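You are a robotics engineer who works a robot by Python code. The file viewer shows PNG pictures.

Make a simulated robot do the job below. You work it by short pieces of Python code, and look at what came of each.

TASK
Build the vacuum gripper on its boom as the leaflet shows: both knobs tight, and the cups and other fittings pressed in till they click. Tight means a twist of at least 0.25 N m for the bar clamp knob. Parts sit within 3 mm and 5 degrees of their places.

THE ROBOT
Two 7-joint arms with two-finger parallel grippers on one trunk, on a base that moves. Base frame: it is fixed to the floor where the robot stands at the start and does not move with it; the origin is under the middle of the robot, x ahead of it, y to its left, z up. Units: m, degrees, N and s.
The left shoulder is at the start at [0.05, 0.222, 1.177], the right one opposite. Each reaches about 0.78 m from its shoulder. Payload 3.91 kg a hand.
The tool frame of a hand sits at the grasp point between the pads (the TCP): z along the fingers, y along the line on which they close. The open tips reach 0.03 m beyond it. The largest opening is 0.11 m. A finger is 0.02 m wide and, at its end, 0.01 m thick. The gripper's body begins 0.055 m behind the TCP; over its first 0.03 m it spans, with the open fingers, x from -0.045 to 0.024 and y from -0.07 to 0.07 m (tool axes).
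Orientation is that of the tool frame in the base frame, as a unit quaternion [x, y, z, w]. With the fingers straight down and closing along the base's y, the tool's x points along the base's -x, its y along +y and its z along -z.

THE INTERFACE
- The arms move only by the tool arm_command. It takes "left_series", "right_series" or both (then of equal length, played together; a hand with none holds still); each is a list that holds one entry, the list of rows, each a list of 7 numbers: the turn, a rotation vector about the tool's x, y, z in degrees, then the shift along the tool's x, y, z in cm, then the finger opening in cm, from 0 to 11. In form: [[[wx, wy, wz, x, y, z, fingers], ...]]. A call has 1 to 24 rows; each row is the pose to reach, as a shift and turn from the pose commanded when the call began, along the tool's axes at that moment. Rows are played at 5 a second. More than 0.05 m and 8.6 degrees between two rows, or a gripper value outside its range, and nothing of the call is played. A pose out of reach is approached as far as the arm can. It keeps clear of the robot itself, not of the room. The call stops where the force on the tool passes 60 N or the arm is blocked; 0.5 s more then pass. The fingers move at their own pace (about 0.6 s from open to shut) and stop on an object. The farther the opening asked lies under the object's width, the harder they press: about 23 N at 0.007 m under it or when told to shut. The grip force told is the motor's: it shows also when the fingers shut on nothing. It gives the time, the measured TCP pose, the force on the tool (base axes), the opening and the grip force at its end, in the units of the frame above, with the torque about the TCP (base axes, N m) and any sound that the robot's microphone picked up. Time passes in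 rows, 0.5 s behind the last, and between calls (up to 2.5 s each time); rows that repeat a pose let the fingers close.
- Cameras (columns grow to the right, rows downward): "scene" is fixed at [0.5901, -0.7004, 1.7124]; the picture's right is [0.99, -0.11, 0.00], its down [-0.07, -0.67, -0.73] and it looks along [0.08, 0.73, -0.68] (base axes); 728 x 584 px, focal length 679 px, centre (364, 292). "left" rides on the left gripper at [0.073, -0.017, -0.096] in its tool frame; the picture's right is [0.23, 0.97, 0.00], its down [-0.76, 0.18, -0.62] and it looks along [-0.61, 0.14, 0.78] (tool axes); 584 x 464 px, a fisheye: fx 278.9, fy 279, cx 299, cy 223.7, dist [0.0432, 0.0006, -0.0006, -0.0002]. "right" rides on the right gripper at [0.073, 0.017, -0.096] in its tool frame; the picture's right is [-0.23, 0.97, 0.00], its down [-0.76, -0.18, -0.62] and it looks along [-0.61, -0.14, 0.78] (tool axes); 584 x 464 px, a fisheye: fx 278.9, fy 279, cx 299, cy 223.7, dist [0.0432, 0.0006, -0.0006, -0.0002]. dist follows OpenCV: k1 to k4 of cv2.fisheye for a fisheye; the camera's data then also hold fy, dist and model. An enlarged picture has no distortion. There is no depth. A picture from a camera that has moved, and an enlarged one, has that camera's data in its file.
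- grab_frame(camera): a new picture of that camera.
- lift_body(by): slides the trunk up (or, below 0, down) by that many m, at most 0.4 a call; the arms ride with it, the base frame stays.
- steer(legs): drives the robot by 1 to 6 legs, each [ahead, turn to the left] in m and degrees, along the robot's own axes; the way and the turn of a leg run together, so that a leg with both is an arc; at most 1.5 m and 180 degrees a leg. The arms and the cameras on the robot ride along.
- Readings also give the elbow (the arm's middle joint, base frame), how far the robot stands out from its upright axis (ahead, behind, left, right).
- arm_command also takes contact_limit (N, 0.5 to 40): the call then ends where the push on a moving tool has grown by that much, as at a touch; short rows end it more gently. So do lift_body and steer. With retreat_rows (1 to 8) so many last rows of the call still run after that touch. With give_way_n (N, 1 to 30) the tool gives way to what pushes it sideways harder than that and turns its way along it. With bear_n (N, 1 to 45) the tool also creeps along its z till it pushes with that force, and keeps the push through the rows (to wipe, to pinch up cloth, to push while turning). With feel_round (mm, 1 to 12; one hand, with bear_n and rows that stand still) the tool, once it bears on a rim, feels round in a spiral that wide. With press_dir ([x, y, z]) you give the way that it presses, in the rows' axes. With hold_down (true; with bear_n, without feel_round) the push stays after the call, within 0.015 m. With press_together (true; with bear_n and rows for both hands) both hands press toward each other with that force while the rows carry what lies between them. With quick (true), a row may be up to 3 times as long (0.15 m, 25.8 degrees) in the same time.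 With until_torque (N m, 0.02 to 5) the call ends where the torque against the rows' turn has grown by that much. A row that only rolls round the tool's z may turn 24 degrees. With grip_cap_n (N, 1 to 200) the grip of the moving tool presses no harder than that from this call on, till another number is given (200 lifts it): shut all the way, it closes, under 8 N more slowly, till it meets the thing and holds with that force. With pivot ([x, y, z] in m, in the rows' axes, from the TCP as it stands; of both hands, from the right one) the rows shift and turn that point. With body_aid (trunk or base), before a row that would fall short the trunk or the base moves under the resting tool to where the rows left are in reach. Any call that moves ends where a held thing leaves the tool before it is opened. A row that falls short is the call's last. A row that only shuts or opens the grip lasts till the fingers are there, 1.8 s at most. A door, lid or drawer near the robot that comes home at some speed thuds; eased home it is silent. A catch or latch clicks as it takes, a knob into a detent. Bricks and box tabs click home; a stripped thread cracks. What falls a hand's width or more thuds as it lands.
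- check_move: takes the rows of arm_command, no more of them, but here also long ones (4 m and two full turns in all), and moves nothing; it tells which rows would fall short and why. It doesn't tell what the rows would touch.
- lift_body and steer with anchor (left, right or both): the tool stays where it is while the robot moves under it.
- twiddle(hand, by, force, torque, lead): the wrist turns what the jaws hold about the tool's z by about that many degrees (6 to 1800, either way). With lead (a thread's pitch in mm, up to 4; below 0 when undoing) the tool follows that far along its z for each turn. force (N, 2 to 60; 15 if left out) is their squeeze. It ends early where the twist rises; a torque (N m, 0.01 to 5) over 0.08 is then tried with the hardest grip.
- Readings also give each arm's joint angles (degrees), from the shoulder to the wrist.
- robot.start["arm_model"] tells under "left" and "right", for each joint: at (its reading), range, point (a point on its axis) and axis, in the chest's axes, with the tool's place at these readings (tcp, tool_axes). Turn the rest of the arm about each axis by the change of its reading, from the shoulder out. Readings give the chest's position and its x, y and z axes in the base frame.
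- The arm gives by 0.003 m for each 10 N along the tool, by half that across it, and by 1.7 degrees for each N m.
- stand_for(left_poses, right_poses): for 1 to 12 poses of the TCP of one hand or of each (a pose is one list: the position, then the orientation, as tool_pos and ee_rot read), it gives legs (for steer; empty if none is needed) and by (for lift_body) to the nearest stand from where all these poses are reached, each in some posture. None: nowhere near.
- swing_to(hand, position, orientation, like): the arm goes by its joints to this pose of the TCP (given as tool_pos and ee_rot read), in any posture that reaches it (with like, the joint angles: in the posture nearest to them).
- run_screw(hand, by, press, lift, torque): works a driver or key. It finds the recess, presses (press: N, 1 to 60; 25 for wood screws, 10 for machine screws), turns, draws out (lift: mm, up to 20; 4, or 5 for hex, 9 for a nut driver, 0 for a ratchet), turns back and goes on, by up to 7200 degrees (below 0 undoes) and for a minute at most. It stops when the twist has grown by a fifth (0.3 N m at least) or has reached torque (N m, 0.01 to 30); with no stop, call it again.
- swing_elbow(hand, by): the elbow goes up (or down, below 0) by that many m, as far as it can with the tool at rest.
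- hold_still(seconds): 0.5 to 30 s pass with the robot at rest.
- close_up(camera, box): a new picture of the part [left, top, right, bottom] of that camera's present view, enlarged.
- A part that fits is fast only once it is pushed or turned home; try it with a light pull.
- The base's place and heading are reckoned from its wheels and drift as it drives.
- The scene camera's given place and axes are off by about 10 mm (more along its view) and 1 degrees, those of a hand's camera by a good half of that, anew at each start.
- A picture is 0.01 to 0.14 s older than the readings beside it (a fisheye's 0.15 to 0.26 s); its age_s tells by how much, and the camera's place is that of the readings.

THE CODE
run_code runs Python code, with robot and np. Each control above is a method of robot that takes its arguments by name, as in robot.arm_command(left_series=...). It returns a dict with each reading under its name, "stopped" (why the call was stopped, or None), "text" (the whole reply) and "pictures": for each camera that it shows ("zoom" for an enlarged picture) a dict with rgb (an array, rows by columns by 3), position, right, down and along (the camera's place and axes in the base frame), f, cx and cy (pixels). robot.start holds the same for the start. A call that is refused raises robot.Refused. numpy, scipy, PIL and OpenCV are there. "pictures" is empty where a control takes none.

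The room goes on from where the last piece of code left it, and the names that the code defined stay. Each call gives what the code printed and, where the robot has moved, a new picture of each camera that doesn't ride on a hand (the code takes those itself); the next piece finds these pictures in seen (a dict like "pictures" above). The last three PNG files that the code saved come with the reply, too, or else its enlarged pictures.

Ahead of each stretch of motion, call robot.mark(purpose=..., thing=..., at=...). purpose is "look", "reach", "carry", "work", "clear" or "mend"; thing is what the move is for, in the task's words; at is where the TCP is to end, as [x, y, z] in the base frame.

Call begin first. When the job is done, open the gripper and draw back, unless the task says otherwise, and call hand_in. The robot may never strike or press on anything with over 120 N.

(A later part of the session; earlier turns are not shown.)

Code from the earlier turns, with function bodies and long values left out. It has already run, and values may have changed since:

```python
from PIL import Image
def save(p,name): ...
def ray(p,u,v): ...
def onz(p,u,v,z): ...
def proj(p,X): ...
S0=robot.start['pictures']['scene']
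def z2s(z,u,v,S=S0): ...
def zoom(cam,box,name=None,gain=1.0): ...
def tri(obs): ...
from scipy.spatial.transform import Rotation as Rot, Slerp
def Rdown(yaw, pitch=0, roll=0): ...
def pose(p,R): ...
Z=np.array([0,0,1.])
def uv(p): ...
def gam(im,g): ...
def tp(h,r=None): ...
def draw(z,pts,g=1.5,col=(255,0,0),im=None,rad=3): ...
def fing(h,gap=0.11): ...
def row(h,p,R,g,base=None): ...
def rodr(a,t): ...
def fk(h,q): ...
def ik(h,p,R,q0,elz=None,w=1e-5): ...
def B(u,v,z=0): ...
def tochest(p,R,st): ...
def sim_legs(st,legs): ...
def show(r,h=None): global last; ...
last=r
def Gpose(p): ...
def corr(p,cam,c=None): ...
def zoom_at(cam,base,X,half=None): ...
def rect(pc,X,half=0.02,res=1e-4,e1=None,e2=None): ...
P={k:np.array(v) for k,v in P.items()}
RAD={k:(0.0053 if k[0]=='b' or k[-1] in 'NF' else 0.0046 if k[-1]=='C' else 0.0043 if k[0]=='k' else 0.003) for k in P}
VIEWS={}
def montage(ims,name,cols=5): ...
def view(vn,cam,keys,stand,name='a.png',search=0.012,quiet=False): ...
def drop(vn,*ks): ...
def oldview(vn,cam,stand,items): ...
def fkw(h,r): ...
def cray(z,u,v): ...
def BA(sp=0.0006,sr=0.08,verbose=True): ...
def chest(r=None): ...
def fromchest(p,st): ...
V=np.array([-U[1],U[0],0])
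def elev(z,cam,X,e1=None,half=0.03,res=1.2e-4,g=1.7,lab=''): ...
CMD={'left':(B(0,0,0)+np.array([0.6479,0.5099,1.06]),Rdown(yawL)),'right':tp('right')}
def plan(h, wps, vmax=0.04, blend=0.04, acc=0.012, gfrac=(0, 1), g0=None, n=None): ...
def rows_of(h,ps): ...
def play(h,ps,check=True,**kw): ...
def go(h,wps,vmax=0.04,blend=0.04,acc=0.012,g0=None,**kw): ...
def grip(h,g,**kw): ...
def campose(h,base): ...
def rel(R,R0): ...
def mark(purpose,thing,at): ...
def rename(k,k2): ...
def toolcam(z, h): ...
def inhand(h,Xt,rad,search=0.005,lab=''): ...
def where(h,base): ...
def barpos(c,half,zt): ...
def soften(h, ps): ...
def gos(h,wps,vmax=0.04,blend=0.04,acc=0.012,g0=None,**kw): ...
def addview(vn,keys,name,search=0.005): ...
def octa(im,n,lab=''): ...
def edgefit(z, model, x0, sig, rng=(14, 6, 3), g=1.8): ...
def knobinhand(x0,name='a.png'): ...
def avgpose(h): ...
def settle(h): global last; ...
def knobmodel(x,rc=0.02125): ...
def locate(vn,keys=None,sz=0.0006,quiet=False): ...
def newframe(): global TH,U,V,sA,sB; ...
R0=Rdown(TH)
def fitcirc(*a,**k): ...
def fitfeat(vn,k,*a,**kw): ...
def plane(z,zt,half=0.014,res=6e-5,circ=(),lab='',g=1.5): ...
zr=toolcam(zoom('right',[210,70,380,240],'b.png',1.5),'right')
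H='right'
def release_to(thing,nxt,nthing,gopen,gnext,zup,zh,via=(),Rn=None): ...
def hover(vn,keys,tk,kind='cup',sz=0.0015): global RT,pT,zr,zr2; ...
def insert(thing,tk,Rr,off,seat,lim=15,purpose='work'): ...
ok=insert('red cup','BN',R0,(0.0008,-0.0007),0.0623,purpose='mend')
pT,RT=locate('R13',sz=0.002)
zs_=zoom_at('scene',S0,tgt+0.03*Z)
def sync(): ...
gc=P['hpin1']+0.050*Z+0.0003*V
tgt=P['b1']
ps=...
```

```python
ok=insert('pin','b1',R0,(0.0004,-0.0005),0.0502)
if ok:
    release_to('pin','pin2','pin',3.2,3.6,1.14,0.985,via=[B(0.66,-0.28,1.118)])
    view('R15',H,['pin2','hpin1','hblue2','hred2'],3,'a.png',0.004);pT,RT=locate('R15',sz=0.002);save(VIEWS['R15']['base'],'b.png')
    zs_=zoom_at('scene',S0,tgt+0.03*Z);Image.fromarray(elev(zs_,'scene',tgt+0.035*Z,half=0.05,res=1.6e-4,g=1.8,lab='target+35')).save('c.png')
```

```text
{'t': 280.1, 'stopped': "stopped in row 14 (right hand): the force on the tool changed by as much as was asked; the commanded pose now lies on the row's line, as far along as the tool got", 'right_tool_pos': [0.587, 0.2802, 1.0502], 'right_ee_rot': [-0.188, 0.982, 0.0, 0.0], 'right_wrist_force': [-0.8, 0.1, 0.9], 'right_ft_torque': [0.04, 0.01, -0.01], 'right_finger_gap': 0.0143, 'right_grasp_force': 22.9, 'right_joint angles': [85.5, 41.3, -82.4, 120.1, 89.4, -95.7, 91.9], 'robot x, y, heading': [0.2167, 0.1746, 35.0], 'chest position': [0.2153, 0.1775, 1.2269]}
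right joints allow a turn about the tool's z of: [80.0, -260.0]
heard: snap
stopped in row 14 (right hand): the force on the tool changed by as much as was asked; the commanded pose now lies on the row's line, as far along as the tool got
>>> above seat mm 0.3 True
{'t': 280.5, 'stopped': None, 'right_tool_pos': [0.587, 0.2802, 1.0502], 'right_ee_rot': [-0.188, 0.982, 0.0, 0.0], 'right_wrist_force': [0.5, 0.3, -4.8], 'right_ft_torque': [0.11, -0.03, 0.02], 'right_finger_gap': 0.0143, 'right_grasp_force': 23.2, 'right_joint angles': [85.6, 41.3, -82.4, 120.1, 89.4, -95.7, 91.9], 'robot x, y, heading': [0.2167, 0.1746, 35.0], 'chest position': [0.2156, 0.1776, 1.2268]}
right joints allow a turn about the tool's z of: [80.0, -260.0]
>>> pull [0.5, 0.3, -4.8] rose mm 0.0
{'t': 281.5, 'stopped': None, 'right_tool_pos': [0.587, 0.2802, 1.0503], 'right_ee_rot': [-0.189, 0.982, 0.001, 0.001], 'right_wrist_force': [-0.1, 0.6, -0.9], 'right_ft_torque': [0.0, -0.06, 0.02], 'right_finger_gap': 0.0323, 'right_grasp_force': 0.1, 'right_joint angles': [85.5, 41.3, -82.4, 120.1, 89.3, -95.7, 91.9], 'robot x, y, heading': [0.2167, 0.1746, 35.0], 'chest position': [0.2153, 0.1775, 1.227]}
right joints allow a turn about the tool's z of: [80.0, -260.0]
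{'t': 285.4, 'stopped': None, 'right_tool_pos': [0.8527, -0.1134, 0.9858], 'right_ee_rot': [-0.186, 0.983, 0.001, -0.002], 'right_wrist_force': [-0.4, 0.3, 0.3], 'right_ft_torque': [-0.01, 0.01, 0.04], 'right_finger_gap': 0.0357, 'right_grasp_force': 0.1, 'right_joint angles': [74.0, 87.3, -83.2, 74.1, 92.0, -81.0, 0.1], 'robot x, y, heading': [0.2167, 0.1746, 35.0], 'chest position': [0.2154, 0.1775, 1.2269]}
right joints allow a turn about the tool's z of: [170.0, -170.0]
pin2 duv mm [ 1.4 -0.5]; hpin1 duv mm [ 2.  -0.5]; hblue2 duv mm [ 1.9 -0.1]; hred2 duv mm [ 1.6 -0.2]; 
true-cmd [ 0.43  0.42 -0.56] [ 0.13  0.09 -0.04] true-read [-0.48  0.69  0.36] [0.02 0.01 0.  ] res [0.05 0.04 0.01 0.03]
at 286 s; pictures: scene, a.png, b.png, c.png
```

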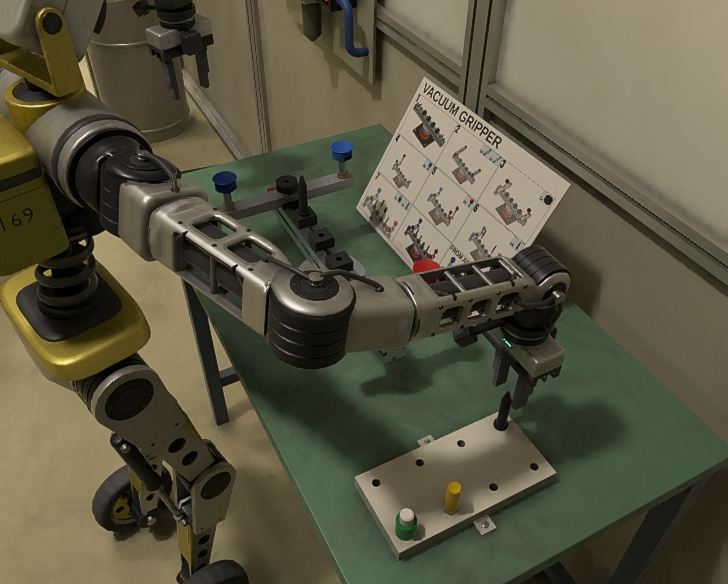

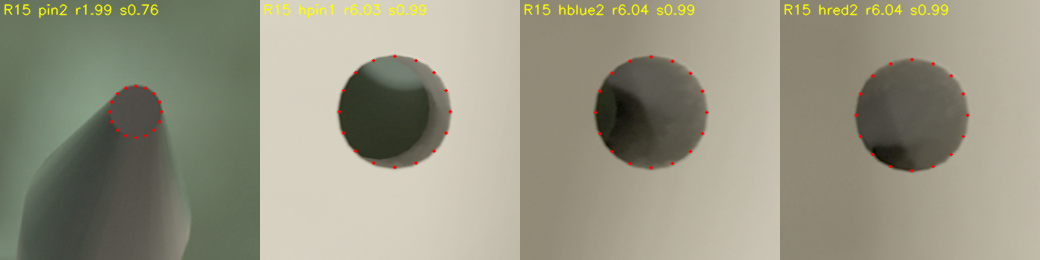

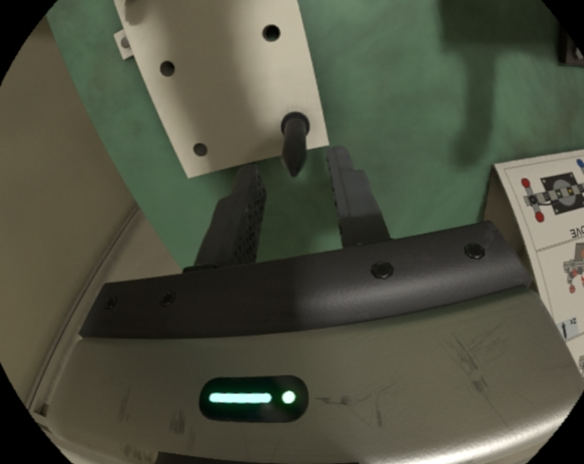

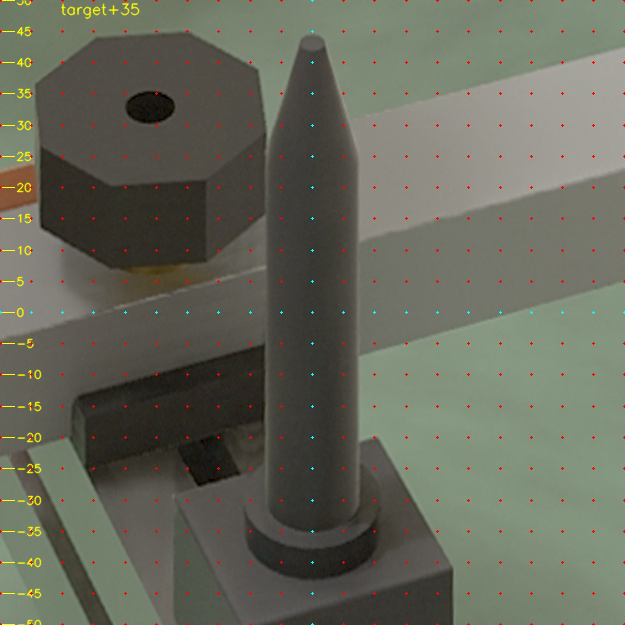

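```python
sync()
gc=P['hpin2']+0.050*Z+0.0003*V
go(H,[(gc,R0,3.0)],acc=0.009);grip(H,0)
assert abs(last['right_finger_gap']-0.0145)<0.002
tgt=P['b4']
mark('carry','pin',tgt+0.05*Z)
ps=soften(H,plan(H,[(gc+0.08*Z,R0,0),(B(0.650,-0.335,1.118),R0,0),(tgt+0.110*Z,R0,0),(tgt+0.091*Z,R0,0)],vmax=0.045,blend=0.05,acc=0.012))
print(np.array([uv(p[0]) for p in ps]),len(ps))
play(H,ps);settle(H)
hover('R16',['kB','b2','b3','hpin1','hblue1'],'b4',[(0.044,(0.011,0.0075),'collar top'),(0.05,(0.011,),'collar bottom'),(-0.01,(0.0075,),'shoulder')])
Image.fromarray(gam(zr['rgb'],1.6)).save('b.png')
```

```text
{'t': 287.5, 'stopped': None, 'right_tool_pos': [0.851, -0.1126, 0.9289], 'right_ee_rot': [-0.187, 0.982, 0.0, 0.002], 'right_wrist_force': [-0.5, 0.3, 0.2], 'right_ft_torque': [0.01, -0.03, -0.01], 'right_finger_gap': 0.0295, 'right_grasp_force': 0.0, 'right_joint angles': [67.3, 85.0, -86.6, 71.8, 94.3, -70.9, -0.4], 'robot x, y, heading': [0.2167, 0.1746, 35.0], 'chest position': [0.2153, 0.1775, 1.2269]}
right joints allow a turn about the tool's z of: [170.0, -170.0]
{'t': 288.1, 'stopped': None, 'right_tool_pos': [0.851, -0.1128, 0.929], 'right_ee_rot': [-0.187, 0.982, -0.001, 0.002], 'right_wrist_force': [0.4, -0.7, 0.3], 'right_ft_torque': [-0.02, 0.02, -0.02], 'right_finger_gap': 0.0144, 'right_grasp_force': 22.8, 'right_joint angles': [67.3, 85.0, -86.6, 71.8, 94.2, -70.9, -0.4], 'robot x, y, heading': [0.2167, 0.1746, 35.0], 'chest position': [0.2153, 0.1774, 1.2269]}
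right joints allow a turn about the tool's z of: [170.0, -170.0]
[[ 0.7513 -0.4169  0.9405]
 [ 0.7513 -0.4169  0.9636]
 [ 0.7481 -0.4143  0.9964]
 [ 0.7317 -0.401   1.0298]
 [ 0.706  -0.3803  1.0577]
 [ 0.6802 -0.3594  1.0855]
 [ 0.6596 -0.3339  1.107 ]
 [ 0.6498 -0.2986  1.1155]
 [ 0.6484 -0.2559  1.114 ]
 [ 0.6475 -0.2126  1.1118]
 [ 0.6468 -0.1781  1.11  ]
 [ 0.6464 -0.1625  1.1017]
 [ 0.6464 -0.1625  1.0931]
 [ 0.6464 -0.1624  1.0906]
 [ 0.6464 -0.1624  1.0902]] 15
{'t': 291.3, 'stopped': None, 'right_tool_pos': [0.6619, 0.085, 1.0899], 'right_ee_rot': [-0.187, 0.982, 0.001, 0.0], 'right_wrist_force': [1.0, 0.8, -1.2], 'right_ft_torque': [-0.01, -0.01, 0.03], 'right_finger_gap': 0.0144, 'right_grasp_force': 23.0, 'right_joint angles': [80.3, 84.7, -68.0, 129.0, 97.1, -100.0, 58.4], 'robot x, y, heading': [0.2167, 0.1746, 35.0], 'chest position': [0.2154, 0.1775, 1.2269]}
right joints allow a turn about the tool's z of: [110.0, -230.0]
b4 duv mm [ 1.6 -1.8]; kB duv mm [ 1.3 -1.6]; b2 duv mm [ 1.8 -2.2]; b3 duv mm [ 1.6 -2. ]; hpin1 duv mm [ 1.  -1.8]; hblue1 duv mm [ 0.9 -1.8]; 
true-cmd [-0.75 -0.45 -0.77] [ 0.12 -0.06  0.05] true-read [-1.15  1.12 -0.3 ] [ 0.03 -0.01  0.11] res [0.11 0.06 0.02 0.04 0.07 0.1 ]
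hole in tool [-0.0006  0.0003  0.0902]
at 292 s; pictures: scene, d.png, a.png, b.png
```

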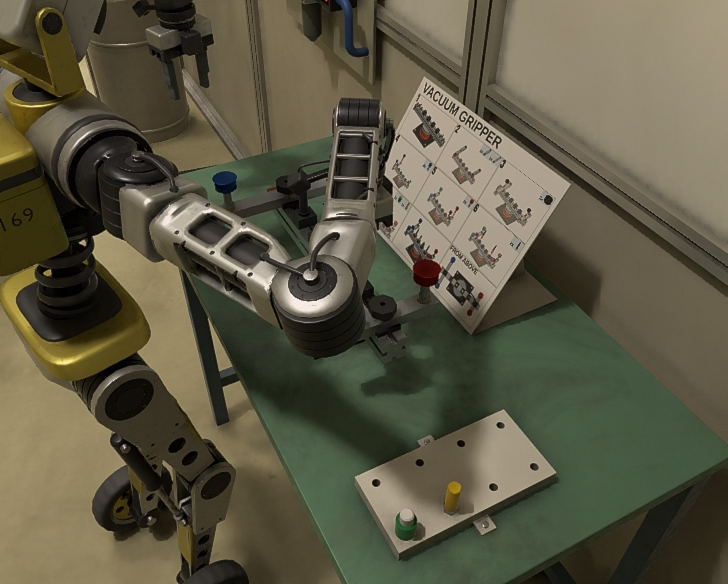

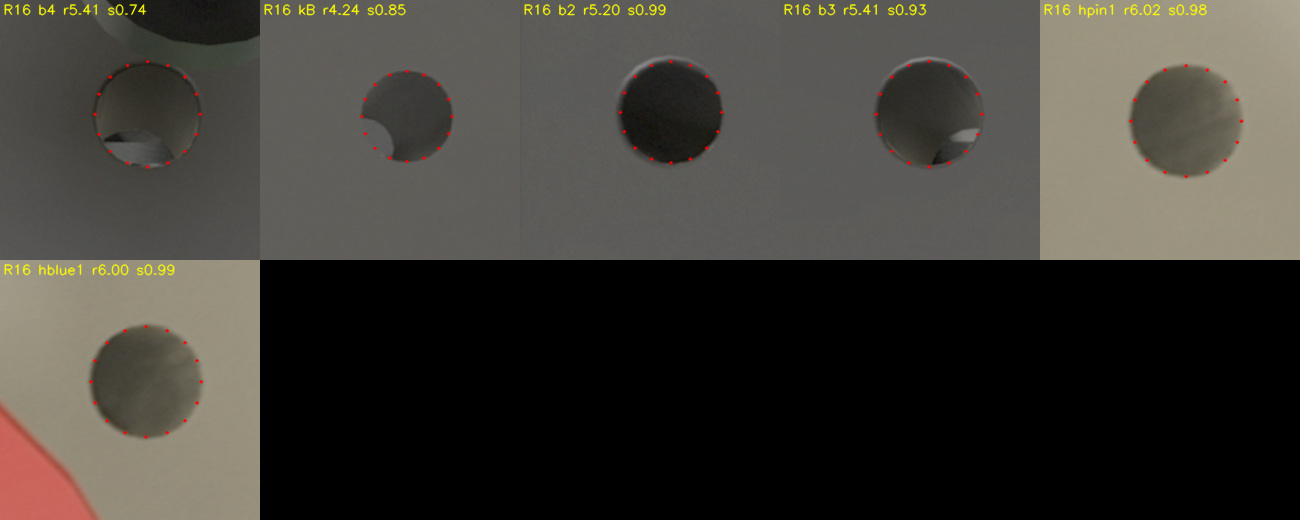

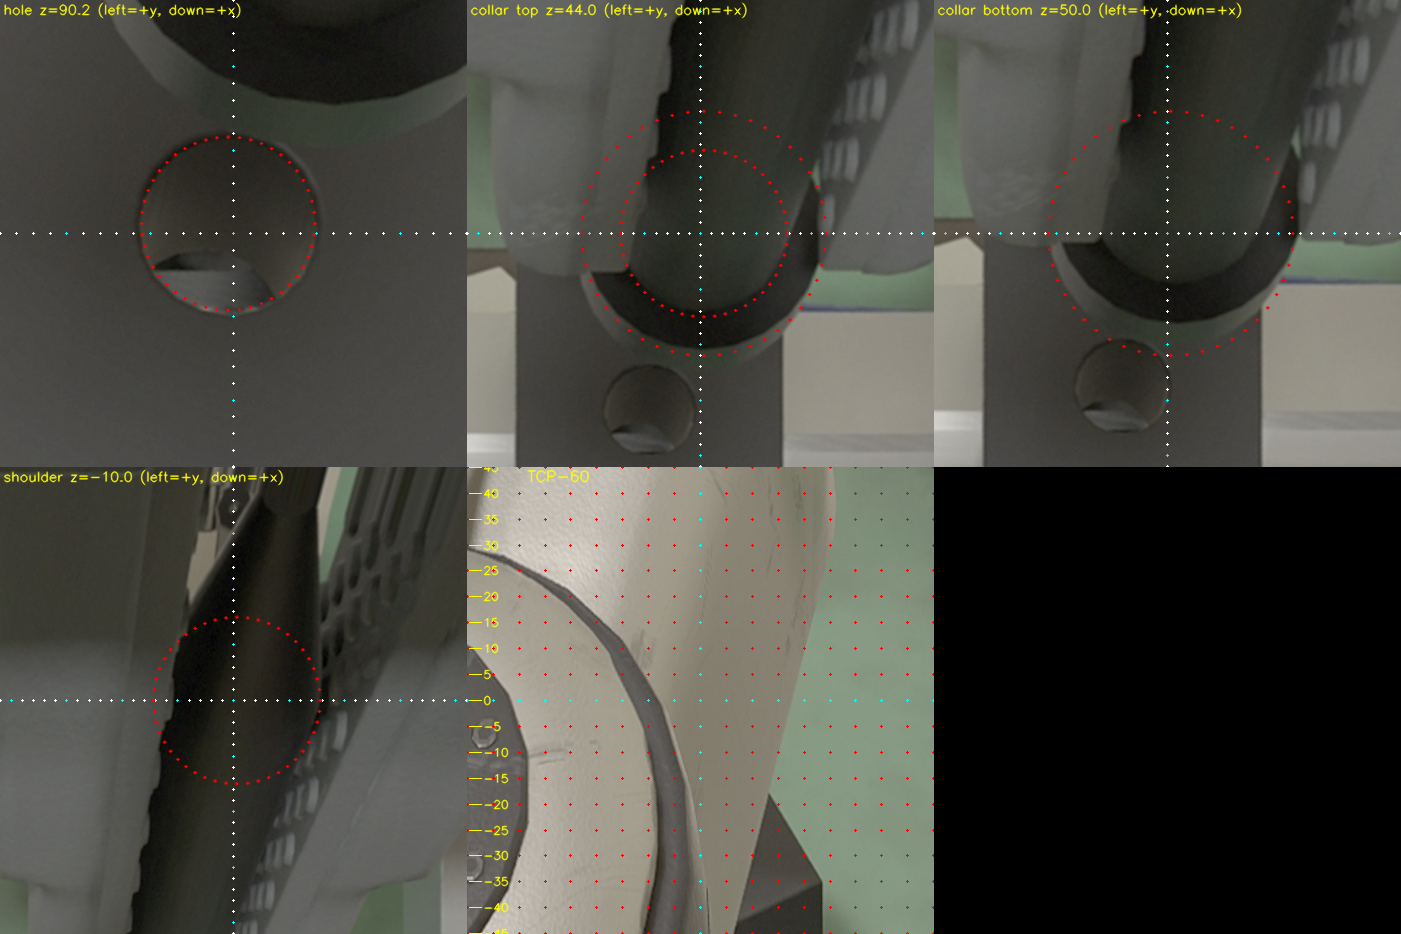

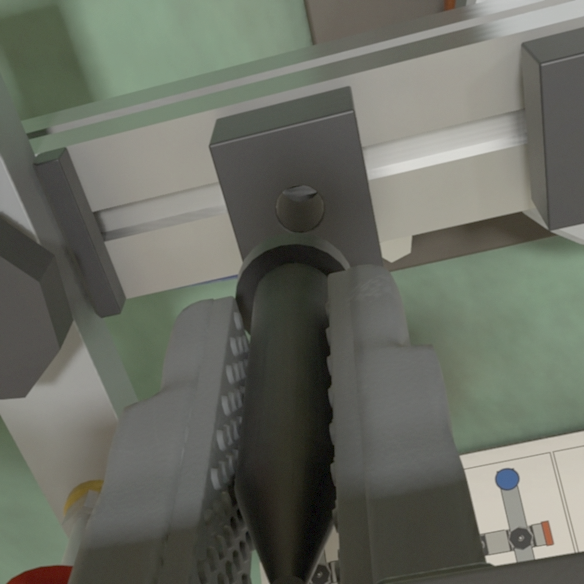

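```python
ok=insert('pin','b4',R0,(-0.0007,-0.00055),0.0497)
if ok:
    release_to('pin','yellow','yellow fitting',3.2,3.6,1.14,0.975,via=[B(0.635,-0.30,1.118)])
    RAD['yellow']=0.0085
    view('R17',H,['yellow','hpin1','hblue2','hblue1','hred1'],3,'a.png',0.004);pT,RT=locate('R17',sz=0.002);save(VIEWS['R17']['base'],'b.png')
```

```text
{'t': 295.2, 'stopped': "stopped in row 14 (right hand): the force on the tool changed by as much as was asked; the commanded pose now lies on the row's line, as far along as the tool got", 'right_tool_pos': [0.6624, 0.0859, 1.0495], 'right_ee_rot': [-0.187, 0.982, 0.0, 0.001], 'right_wrist_force': [-0.3, -0.5, 0.3], 'right_ft_torque': [0.0, -0.06, 0.02], 'right_finger_gap': 0.0144, 'right_grasp_force': 23.3, 'right_joint angles': [74.7, 85.6, -71.3, 130.1, 91.1, -93.2, 58.0], 'robot x, y, heading': [0.2167, 0.1746, 35.0], 'chest position': [0.2152, 0.1775, 1.2267]}
right joints allow a turn about the tool's z of: [110.0, -230.0]
heard: snap
stopped in row 14 (right hand): the force on the tool changed by as much as was asked; the commanded pose now lies on the row's line, as far along as the tool got
>>> above seat mm 0.2 True
{'t': 295.7, 'stopped': None, 'right_tool_pos': [0.6624, 0.0859, 1.0495], 'right_ee_rot': [-0.187, 0.982, 0.0, 0.001], 'right_wrist_force': [-0.3, -2.1, -2.3], 'right_ft_torque': [0.0, -0.1, 0.03], 'right_finger_gap': 0.0144, 'right_grasp_force': 23.3, 'right_joint angles': [74.7, 85.5, -71.3, 130.2, 91.1, -93.3, 58.1], 'robot x, y, heading': [0.2167, 0.1745, 35.0], 'chest position': [0.2155, 0.1771, 1.2268]}
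right joints allow a turn about the tool's z of: [110.0, -230.0]
>>> pull [-0.3, -2.1, -2.3] rose mm 0.0
at 296 s; pictures: scene, b.png
```

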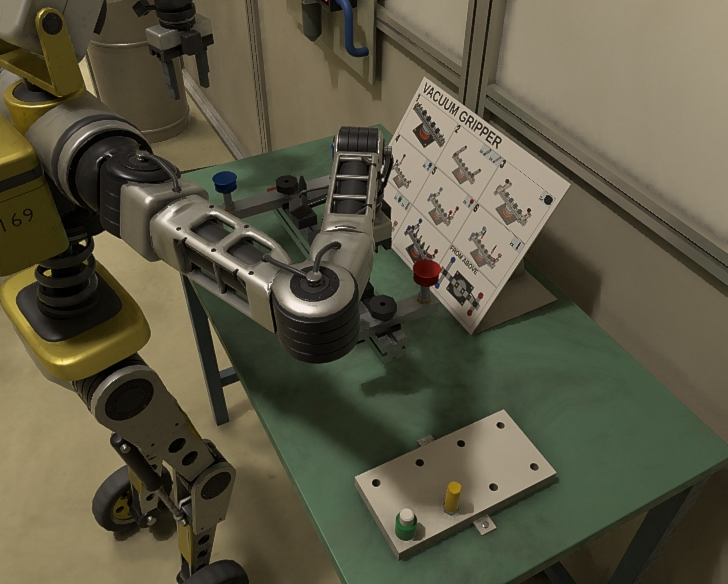

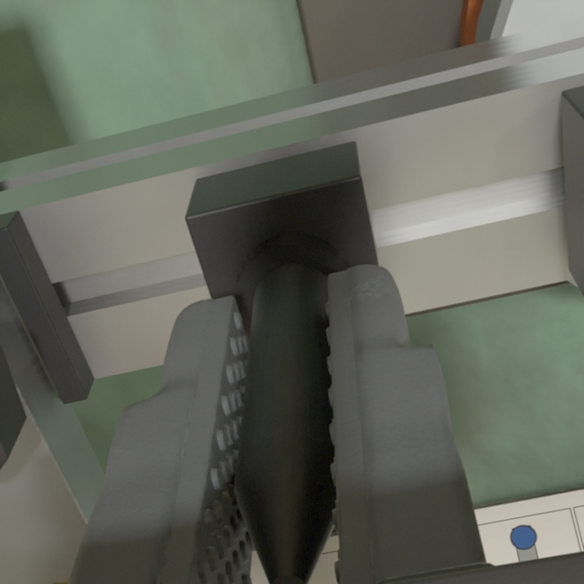

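```python
def pullmore(d=0.001):
    z0=last[H+'_tool_pos'][2];r=play(H,[(CMD[H][0]+d*Z,CMD[H][1],0)],check=False)
    dz=r[H+'_tool_pos'][2]-z0;print('>>> pull',r[H+'_wrist_force'],'rose mm',round(1000*dz,1));return r[H+'_wrist_force'][2]<-3.5 and dz<0.0006 and 'pop' not in r['text']
ok=pullmore()
if ok:
    release_to('pin','yellow','yellow fitting',3.2,3.6,1.14,0.975,via=[B(0.635,-0.30,1.118)])
    RAD['yellow']=0.0085
    view('R17',H,['yellow','hpin1','hblue2','hblue1','hred1'],3,'a.png',0.004);pT,RT=locate('R17',sz=0.002);save(VIEWS['R17']['base'],'b.png')
```

```text
{'t': 296.2, 'stopped': None, 'right_tool_pos': [0.6624, 0.0859, 1.0495], 'right_ee_rot': [-0.187, 0.982, 0.0, 0.001], 'right_wrist_force': [0.3, -1.7, -7.9], 'right_ft_torque': [-0.03, -0.09, 0.0], 'right_finger_gap': 0.0144, 'right_grasp_force': 22.5, 'right_joint angles': [74.7, 85.5, -71.3, 130.2, 91.1, -93.4, 58.1], 'robot x, y, heading': [0.2167, 0.1745, 35.0], 'chest position': [0.2157, 0.177, 1.2268]}
right joints allow a turn about the tool's z of: [110.0, -230.0]
>>> pull [0.3, -1.7, -7.9] rose mm 0.0
{'t': 297.6, 'stopped': None, 'right_tool_pos': [0.6625, 0.0859, 1.0496], 'right_ee_rot': [-0.187, 0.982, 0.0, 0.001], 'right_wrist_force': [0.3, 0.4, -0.7], 'right_ft_torque': [0.01, -0.04, 0.0], 'right_finger_gap': 0.0324, 'right_grasp_force': 0.1, 'right_joint angles': [74.6, 85.6, -71.2, 130.1, 91.1, -93.2, 58.0], 'robot x, y, heading': [0.2167, 0.1746, 35.0], 'chest position': [0.2153, 0.1775, 1.2269]}
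right joints allow a turn about the tool's z of: [110.0, -230.0]
{'t': 300.7, 'stopped': None, 'right_tool_pos': [0.7524, -0.2382, 0.9756], 'right_ee_rot': [-0.187, 0.982, -0.001, 0.003], 'right_wrist_force': [0.6, -0.3, 0.2], 'right_ft_torque': [0.04, 0.0, 0.0], 'right_finger_gap': 0.0356, 'right_grasp_force': 0.0, 'right_joint angles': [77.5, 111.5, -95.5, 86.1, 95.8, -73.1, -12.9], 'robot x, y, heading': [0.2167, 0.1746, 35.0], 'chest position': [0.2154, 0.1775, 1.2272]}
right joints allow a turn about the tool's z of: [180.0, -160.0]
yellow duv mm [ 2.1 -2. ]; hpin1 duv mm [ 2.  -2.1]; hblue2 duv mm [ 1.9 -1.9]; hblue1 duv mm [ 2.1 -2. ]; hred1 duv mm [ 2.2 -2. ]; 
true-cmd [ 0.48  0.2  -1.29] [-0.08 -0.22  0.04] true-read [-0.89  1.06 -0.86] [-0.   -0.02  0.02] res [0.05 0.02 0.03 0.01 0.03]
at 301 s; pictures: scene, a.png, b.png
```

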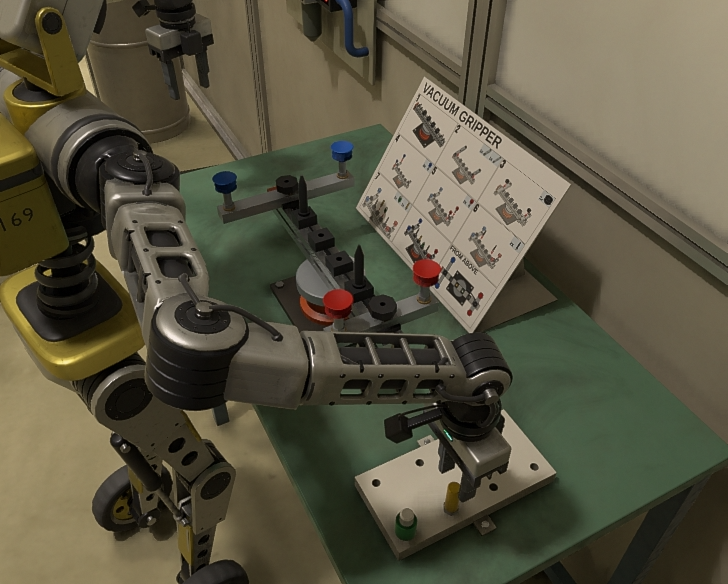

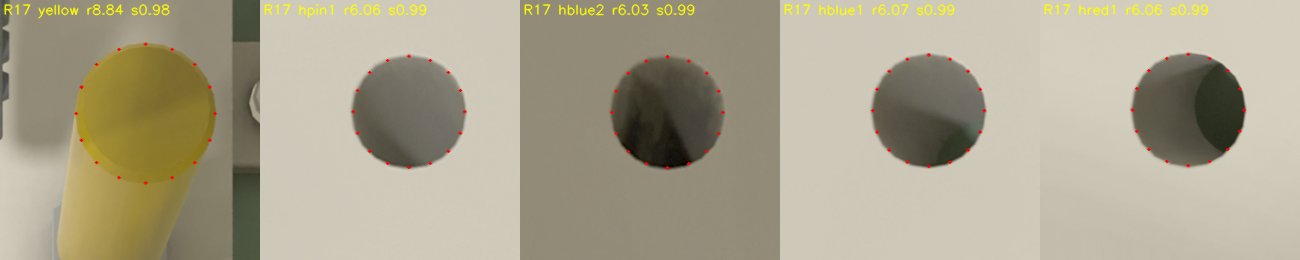

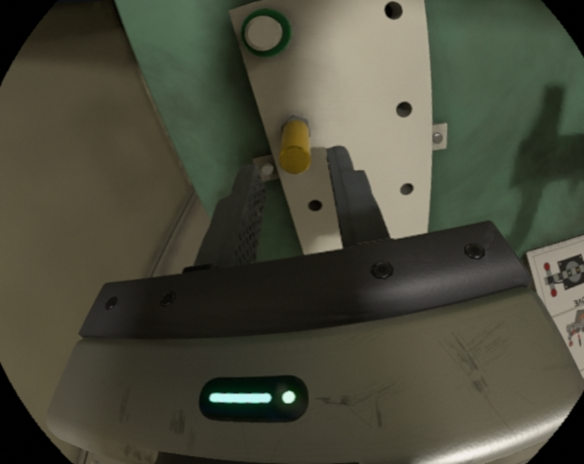

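```python
sync()
gc=P['hyellow']+0.048*Z+0.0003*V
go(H,[(gc,R0,3.2)],acc=0.009);grip(H,0)
assert abs(last['right_finger_gap']-0.0175)<0.002
tgt=P['b2']
mark('carry','yellow fitting',tgt+0.048*Z)
ps=soften(H,plan(H,[(gc+0.08*Z,R0,0),(B(0.625,-0.32,1.156),R0,0),(B(0.635,-0.11,1.158),R0,0),(tgt+0.115*Z,R0,0),(tgt+0.087*Z,R0,0)],vmax=0.045,blend=0.05,acc=0.012))
print(np.array([uv(p[0]) for p in ps]),len(ps))
play(H,ps);settle(H)
P['t1']=P['b1']+0.0783*Z;P['t4']=P['b4']+0.0783*Z;RAD['t1']=RAD['t4']=0.002
hover('R18',['kA','kB','b3','t1','t4'],'b2',[(0.043,(0.009,0.0118),'hex top'),(0.048,(0.0118,),'hex bottom'),(-0.0042,(0.009,),'top')])
Image.fromarray(gam(zr['rgb'],1.6)).save('b.png')
```

```text
{'t': 302.5, 'stopped': None, 'right_tool_pos': [0.7515, -0.2388, 0.9301], 'right_ee_rot': [-0.187, 0.982, -0.001, 0.002], 'right_wrist_force': [-0.3, 0.6, 0.0], 'right_ft_torque': [-0.05, 0.01, -0.01], 'right_finger_gap': 0.0324, 'right_grasp_force': 0.0, 'right_joint angles': [76.1, 108.3, -103.3, 83.4, 97.9, -64.1, -13.6], 'robot x, y, heading': [0.2167, 0.1746, 35.0], 'chest position': [0.2153, 0.1775, 1.2272]}
right joints allow a turn about the tool's z of: [180.0, -150.0]
{'t': 303.0, 'stopped': None, 'right_tool_pos': [0.7516, -0.2387, 0.9301], 'right_ee_rot': [-0.187, 0.982, -0.001, 0.002], 'right_wrist_force': [-0.4, -0.6, -0.7], 'right_ft_torque': [0.01, 0.0, -0.01], 'right_finger_gap': 0.0171, 'right_grasp_force': 23.2, 'right_joint angles': [76.1, 108.2, -103.3, 83.4, 97.9, -64.2, -13.6], 'robot x, y, heading': [0.2167, 0.1746, 35.0], 'chest position': [0.2153, 0.1775, 1.2272]}
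right joints allow a turn about the tool's z of: [180.0, -150.0]
[[ 0.6114 -0.4968  0.9384]
 [ 0.6114 -0.4968  0.9611]
 [ 0.6117 -0.493   0.9935]
 [ 0.6132 -0.4728  1.0267]
 [ 0.6157 -0.4407  1.0543]
 [ 0.6182 -0.4081  1.0817]
 [ 0.6207 -0.3756  1.1092]
 [ 0.6232 -0.3425  1.1354]
 [ 0.6255 -0.3059  1.1517]
 [ 0.6276 -0.2649  1.1565]
 [ 0.6297 -0.2223  1.1569]
 [ 0.6317 -0.1797  1.1573]
 [ 0.6339 -0.1374  1.1566]
 [ 0.6372 -0.0969  1.1485]
 [ 0.6417 -0.0584  1.1321]
 [ 0.6456 -0.0291  1.1164]
 [ 0.6464 -0.0227  1.0976]
 [ 0.6464 -0.0227  1.0891]
 [ 0.6464 -0.0227  1.0866]
 [ 0.6464 -0.0227  1.0862]] 20
{'t': 307.1, 'stopped': None, 'right_tool_pos': [0.6113, 0.2152, 1.0883], 'right_ee_rot': [-0.187, 0.982, 0.0, -0.002], 'right_wrist_force': [-0.4, 0.1, -0.5], 'right_ft_torque': [0.0, 0.01, 0.0], 'right_finger_gap': 0.0171, 'right_grasp_force': 23.2, 'right_joint angles': [85.0, 55.0, -73.2, 126.0, 95.3, -101.9, 84.7], 'robot x, y, heading': [0.2167, 0.1746, 35.0], 'chest position': [0.2154, 0.1774, 1.2265]}
right joints allow a turn about the tool's z of: [80.0, -250.0]
b2 duv mm [ 1.7 -0. ]; kA duv mm [ 1.5 -0.3]; kB duv mm [1.8 0.8]; b3 duv mm [1.9 0.2]; t1 duv mm [ 1.6 -0.4]; t4 duv mm [1.6 1. ]; 
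true-cmd [ 0.13 -0.16  0.51] [-0.07  0.19 -0.  ] true-read [-1.37  0.52 -0.4 ] [-0.03 -0.02 -0.03] res [0.05 0.13 0.08 0.07 0.09 0.11]
hole in tool [-0.0002  0.0001  0.0875]
at 308 s; pictures: scene, d.png, a.png, b.png
```

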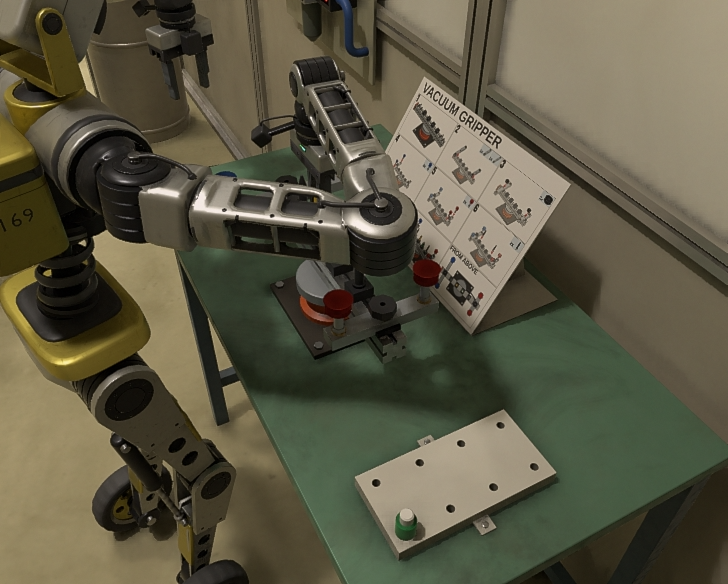

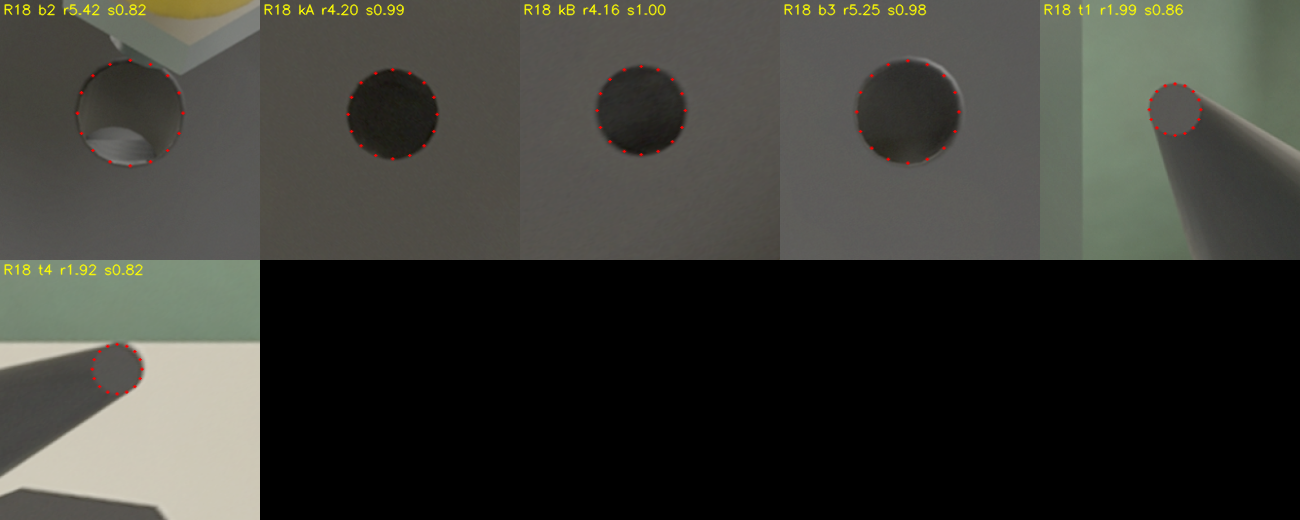

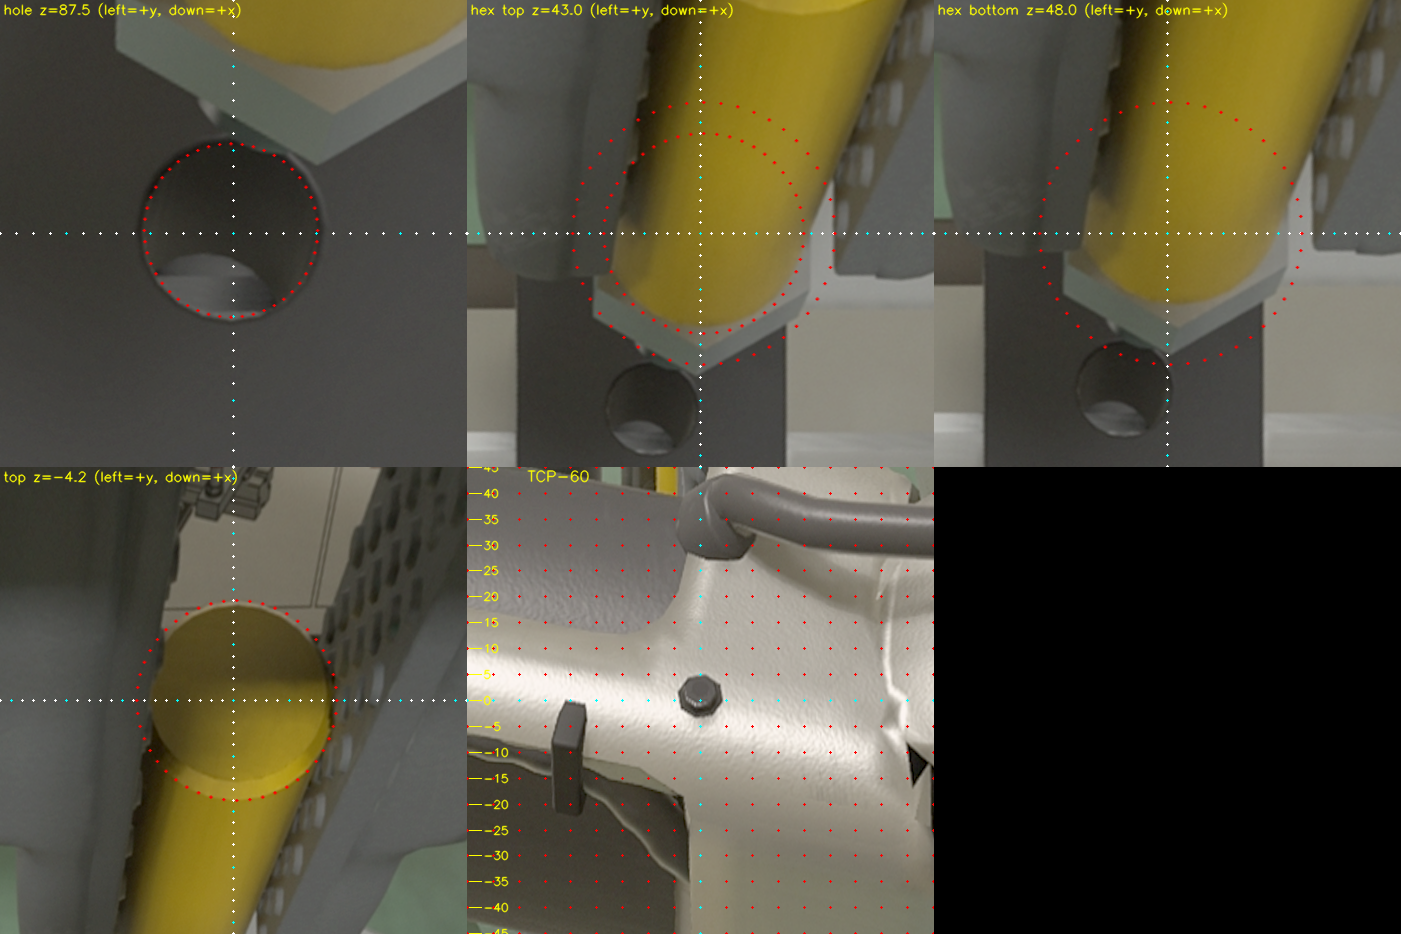

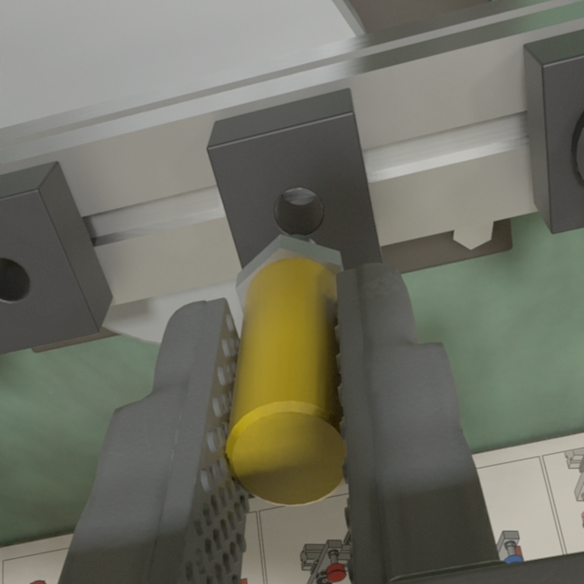

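```python
ok=insert('yellow fitting','b2',R0,(-0.0002,-0.00055),0.0482)
if not ok and not last['stopped'] and 'pop' not in last['text'] and -3.6<last['right_wrist_force'][2]<-1: ok=pullmore(0.0007)
if ok:
    release_to('yellow fitting','green','green fitting',3.4,4.6,1.14,0.965,via=[B(0.615,-0.20,1.132),B(0.585,-0.32,1.115)])
    RAD['green']=0.007
    view('R19',H,['hyellow','hblue2','hblue1','hred1','green'],3,'a.png',0.004);pT,RT=locate('R19',[k for k in VIEWS['R19']['obs'] if k!='green'],sz=0.002);save(VIEWS['R19']['base'],'b.png')
    zs_=zoom_at('scene',S0,tgt+0.03*Z);Image.fromarray(elev(zs_,'scene',tgt+0.03*Z,half=0.05,res=1.6e-4,g=1.8,lab='target+30')).save('c.png')
```

```text
{'t': 311.0, 'stopped': "stopped in row 14 (right hand): the force on the tool changed by as much as was asked; the commanded pose now lies on the row's line, as far along as the tool got", 'right_tool_pos': [0.612, 0.2147, 1.0496], 'right_ee_rot': [-0.188, 0.982, 0.0, -0.001], 'right_wrist_force': [-1.4, -0.5, 0.6], 'right_ft_torque': [0.01, -0.09, 0.01], 'right_finger_gap': 0.0171, 'right_grasp_force': 23.1, 'right_joint angles': [79.8, 55.7, -75.9, 126.9, 89.0, -98.0, 84.0], 'robot x, y, heading': [0.2167, 0.1746, 35.0], 'chest position': [0.2153, 0.1776, 1.2267]}
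right joints allow a turn about the tool's z of: [80.0, -250.0]
heard: snap
stopped in row 14 (right hand): the force on the tool changed by as much as was asked; the commanded pose now lies on the row's line, as far along as the tool got
>>> above seat mm 1.1 True
{'t': 311.5, 'stopped': None, 'right_tool_pos': [0.612, 0.2147, 1.0496], 'right_ee_rot': [-0.188, 0.982, 0.0, -0.001], 'right_wrist_force': [-0.2, 0.4, -5.3], 'right_ft_torque': [0.07, -0.11, 0.04], 'right_finger_gap': 0.0171, 'right_grasp_force': 23.0, 'right_joint angles': [79.9, 55.7, -75.9, 127.0, 89.0, -98.0, 84.1], 'robot x, y, heading': [0.2167, 0.1746, 35.0], 'chest position': [0.2156, 0.1777, 1.2267]}
right joints allow a turn about the tool's z of: [80.0, -250.0]
>>> pull [-0.2, 0.4, -5.3] rose mm 0.0
{'t': 312.5, 'stopped': None, 'right_tool_pos': [0.6121, 0.2147, 1.0497], 'right_ee_rot': [-0.188, 0.982, 0.0, -0.001], 'right_wrist_force': [0.7, -0.8, -0.6], 'right_ft_torque': [0.0, 0.0, 0.03], 'right_finger_gap': 0.034, 'right_grasp_force': 0.1, 'right_joint angles': [79.8, 55.7, -75.8, 126.9, 88.9, -98.0, 84.0], 'robot x, y, heading': [0.2167, 0.1746, 35.0], 'chest position': [0.2153, 0.1777, 1.2269]}
right joints allow a turn about the tool's z of: [80.0, -250.0]
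{'t': 316.5, 'stopped': None, 'right_tool_pos': [0.6875, -0.2648, 0.9658], 'right_ee_rot': [-0.188, 0.982, 0.0, -0.001], 'right_wrist_force': [-0.3, -1.1, -0.4], 'right_ft_torque': [0.02, 0.0, -0.01], 'right_finger_gap': 0.046, 'right_grasp_force': 0.2, 'right_joint angles': [90.2, 124.5, -103.7, 95.1, 88.6, -76.6, -15.7], 'robot x, y, heading': [0.2167, 0.1746, 35.0], 'chest position': [0.2168, 0.1763, 1.2293]}
right joints allow a turn about the tool's z of: [190.0, -150.0]
hyellow duv mm [ 3.  -1.1]; [dropped hblue2] hblue2 duv mm [1.9 3.4]; hblue1 duv mm [ 2.9 -0.4]; hred1 duv mm [ 2.3 -0.4]; green duv mm [ 2.7 -1.3]; 
true-cmd [ 0.05 -0.65 -1.17] [-0.02  0.15  0.01] true-read [-1.28  1.32 -2.04] [0.01 0.   0.01] res [0.04 0.04 0.04]
at 317 s; pictures: scene, a.png, b.png, c.png
```

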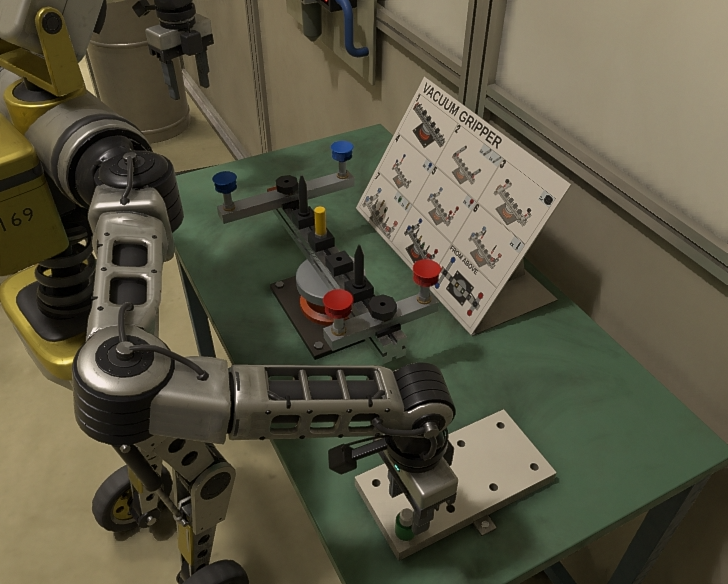

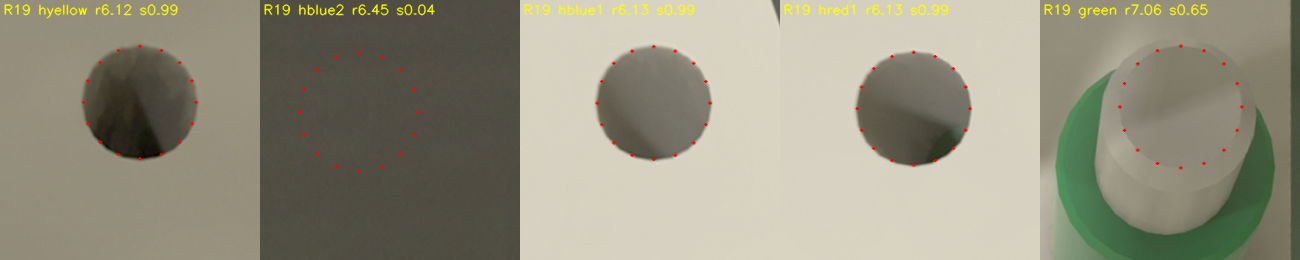

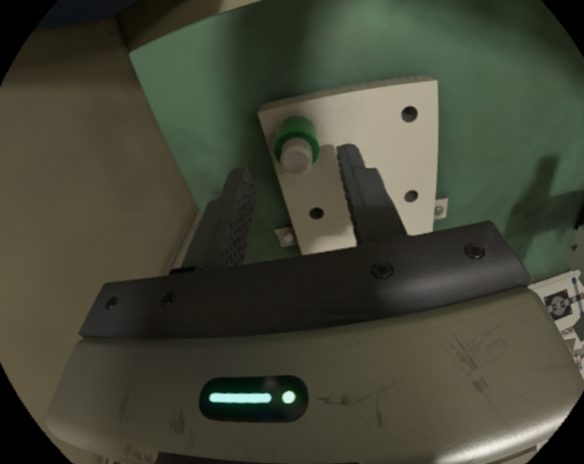

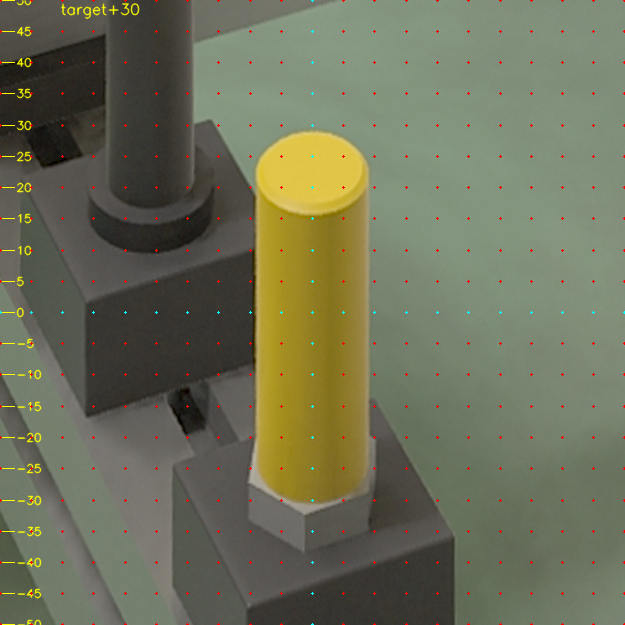

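```python
sync()
gc=P['hgreen']+0.040*Z+0.0004*V
go(H,[(gc,R0,4.2)],acc=0.009);grip(H,0)
assert abs(last['right_finger_gap']-0.0273)<0.002
tgt=P['b3']
mark('carry','green fitting',tgt+0.040*Z)
ps=soften(H,plan(H,[(gc+0.08*Z,R0,0),(B(0.585,-0.33,1.148),R0,0),(tgt+0.153*Z,R0,0),(tgt+0.084*Z,R0,0)],vmax=0.045,blend=0.05,acc=0.012))
print(np.array([uv(p[0]) for p in ps]),len(ps))
play(H,ps);settle(H)
hover('R20',['kA','kB','t1','t4'],'b3',[(0.040,(0.014,),'bottom'),(0.011,(0.014,0.009),'body top'),(-0.004,(0.007,),'top')])
Image.fromarray(gam(zr['rgb'],1.6)).save('b.png')
```

```text
{'t': 318.3, 'stopped': None, 'right_tool_pos': [0.6859, -0.2627, 0.9221], 'right_ee_rot': [-0.187, 0.982, -0.001, 0.0], 'right_wrist_force': [-0.2, -0.5, 0.9], 'right_ft_torque': [0.01, -0.01, 0.0], 'right_finger_gap': 0.0431, 'right_grasp_force': 0.0, 'right_joint angles': [91.0, 122.7, -111.3, 93.4, 88.1, -69.6, -15.3], 'robot x, y, heading': [0.2167, 0.1746, 35.0], 'chest position': [0.215, 0.1763, 1.2232]}
right joints allow a turn about the tool's z of: [190.0, -150.0]
{'t': 319.2, 'stopped': None, 'right_tool_pos': [0.6863, -0.2633, 0.9203], 'right_ee_rot': [-0.187, 0.982, -0.001, 0.0], 'right_wrist_force': [-1.3, -0.5, 0.4], 'right_ft_torque': [0.01, 0.02, -0.02], 'right_finger_gap': 0.0266, 'right_grasp_force': 22.8, 'right_joint angles': [91.0, 122.5, -111.5, 93.3, 88.1, -69.4, -15.3], 'robot x, y, heading': [0.2167, 0.1746, 35.0], 'chest position': [0.215, 0.1762, 1.2233]}
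right joints allow a turn about the tool's z of: [190.0, -150.0]
[[ 0.5415 -0.4968  0.9307]
 [ 0.5415 -0.4968  0.954 ]
 [ 0.5426 -0.4926  0.9871]
 [ 0.548  -0.4718  1.0211]
 [ 0.5564 -0.4399  1.0498]
 [ 0.5647 -0.4078  1.0785]
 [ 0.5731 -0.3757  1.1071]
 [ 0.5817 -0.3425  1.1327]
 [ 0.5915 -0.3049  1.1465]
 [ 0.6023 -0.2633  1.1492]
 [ 0.6132 -0.2208  1.1499]
 [ 0.6242 -0.1784  1.1507]
 [ 0.6352 -0.136   1.1515]
 [ 0.6441 -0.1014  1.144 ]
 [ 0.6464 -0.0926  1.1183]
 [ 0.6464 -0.0926  1.0949]
 [ 0.6464 -0.0926  1.0862]
 [ 0.6464 -0.0926  1.0836]
 [ 0.6464 -0.0926  1.0832]] 19
{'t': 323.2, 'stopped': None, 'right_tool_pos': [0.6354, 0.151, 1.0832], 'right_ee_rot': [-0.187, 0.982, -0.001, 0.001], 'right_wrist_force': [-0.1, 0.5, -0.2], 'right_ft_torque': [-0.02, -0.01, -0.01], 'right_finger_gap': 0.0266, 'right_grasp_force': 22.7, 'right_joint angles': [77.8, 69.2, -65.0, 129.5, 95.4, -103.3, 73.5], 'robot x, y, heading': [0.2167, 0.1746, 35.0], 'chest position': [0.2165, 0.1771, 1.2239]}
right joints allow a turn about the tool's z of: [90.0, -240.0]
[dropped b3] b3 duv mm [ 2.1 -0.7]; kA duv mm [ 1.9 -0.5]; kB duv mm [ 1.8 -0.6]; t1 duv mm [ 2.1 -0.9]; t4 duv mm [ 2.  -0.7]; 
true-cmd [-0.67  1.13 -0.22] [-0.1   0.04  0.03] true-read [-1.39  1.11 -0.3 ] [ 0.   -0.03 -0.  ] res [0.1  0.07 0.11 0.09]
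hole in tool [-0.0008 -0.001   0.0838]
at 324 s; pictures: scene, d.png, a.png, b.png
```

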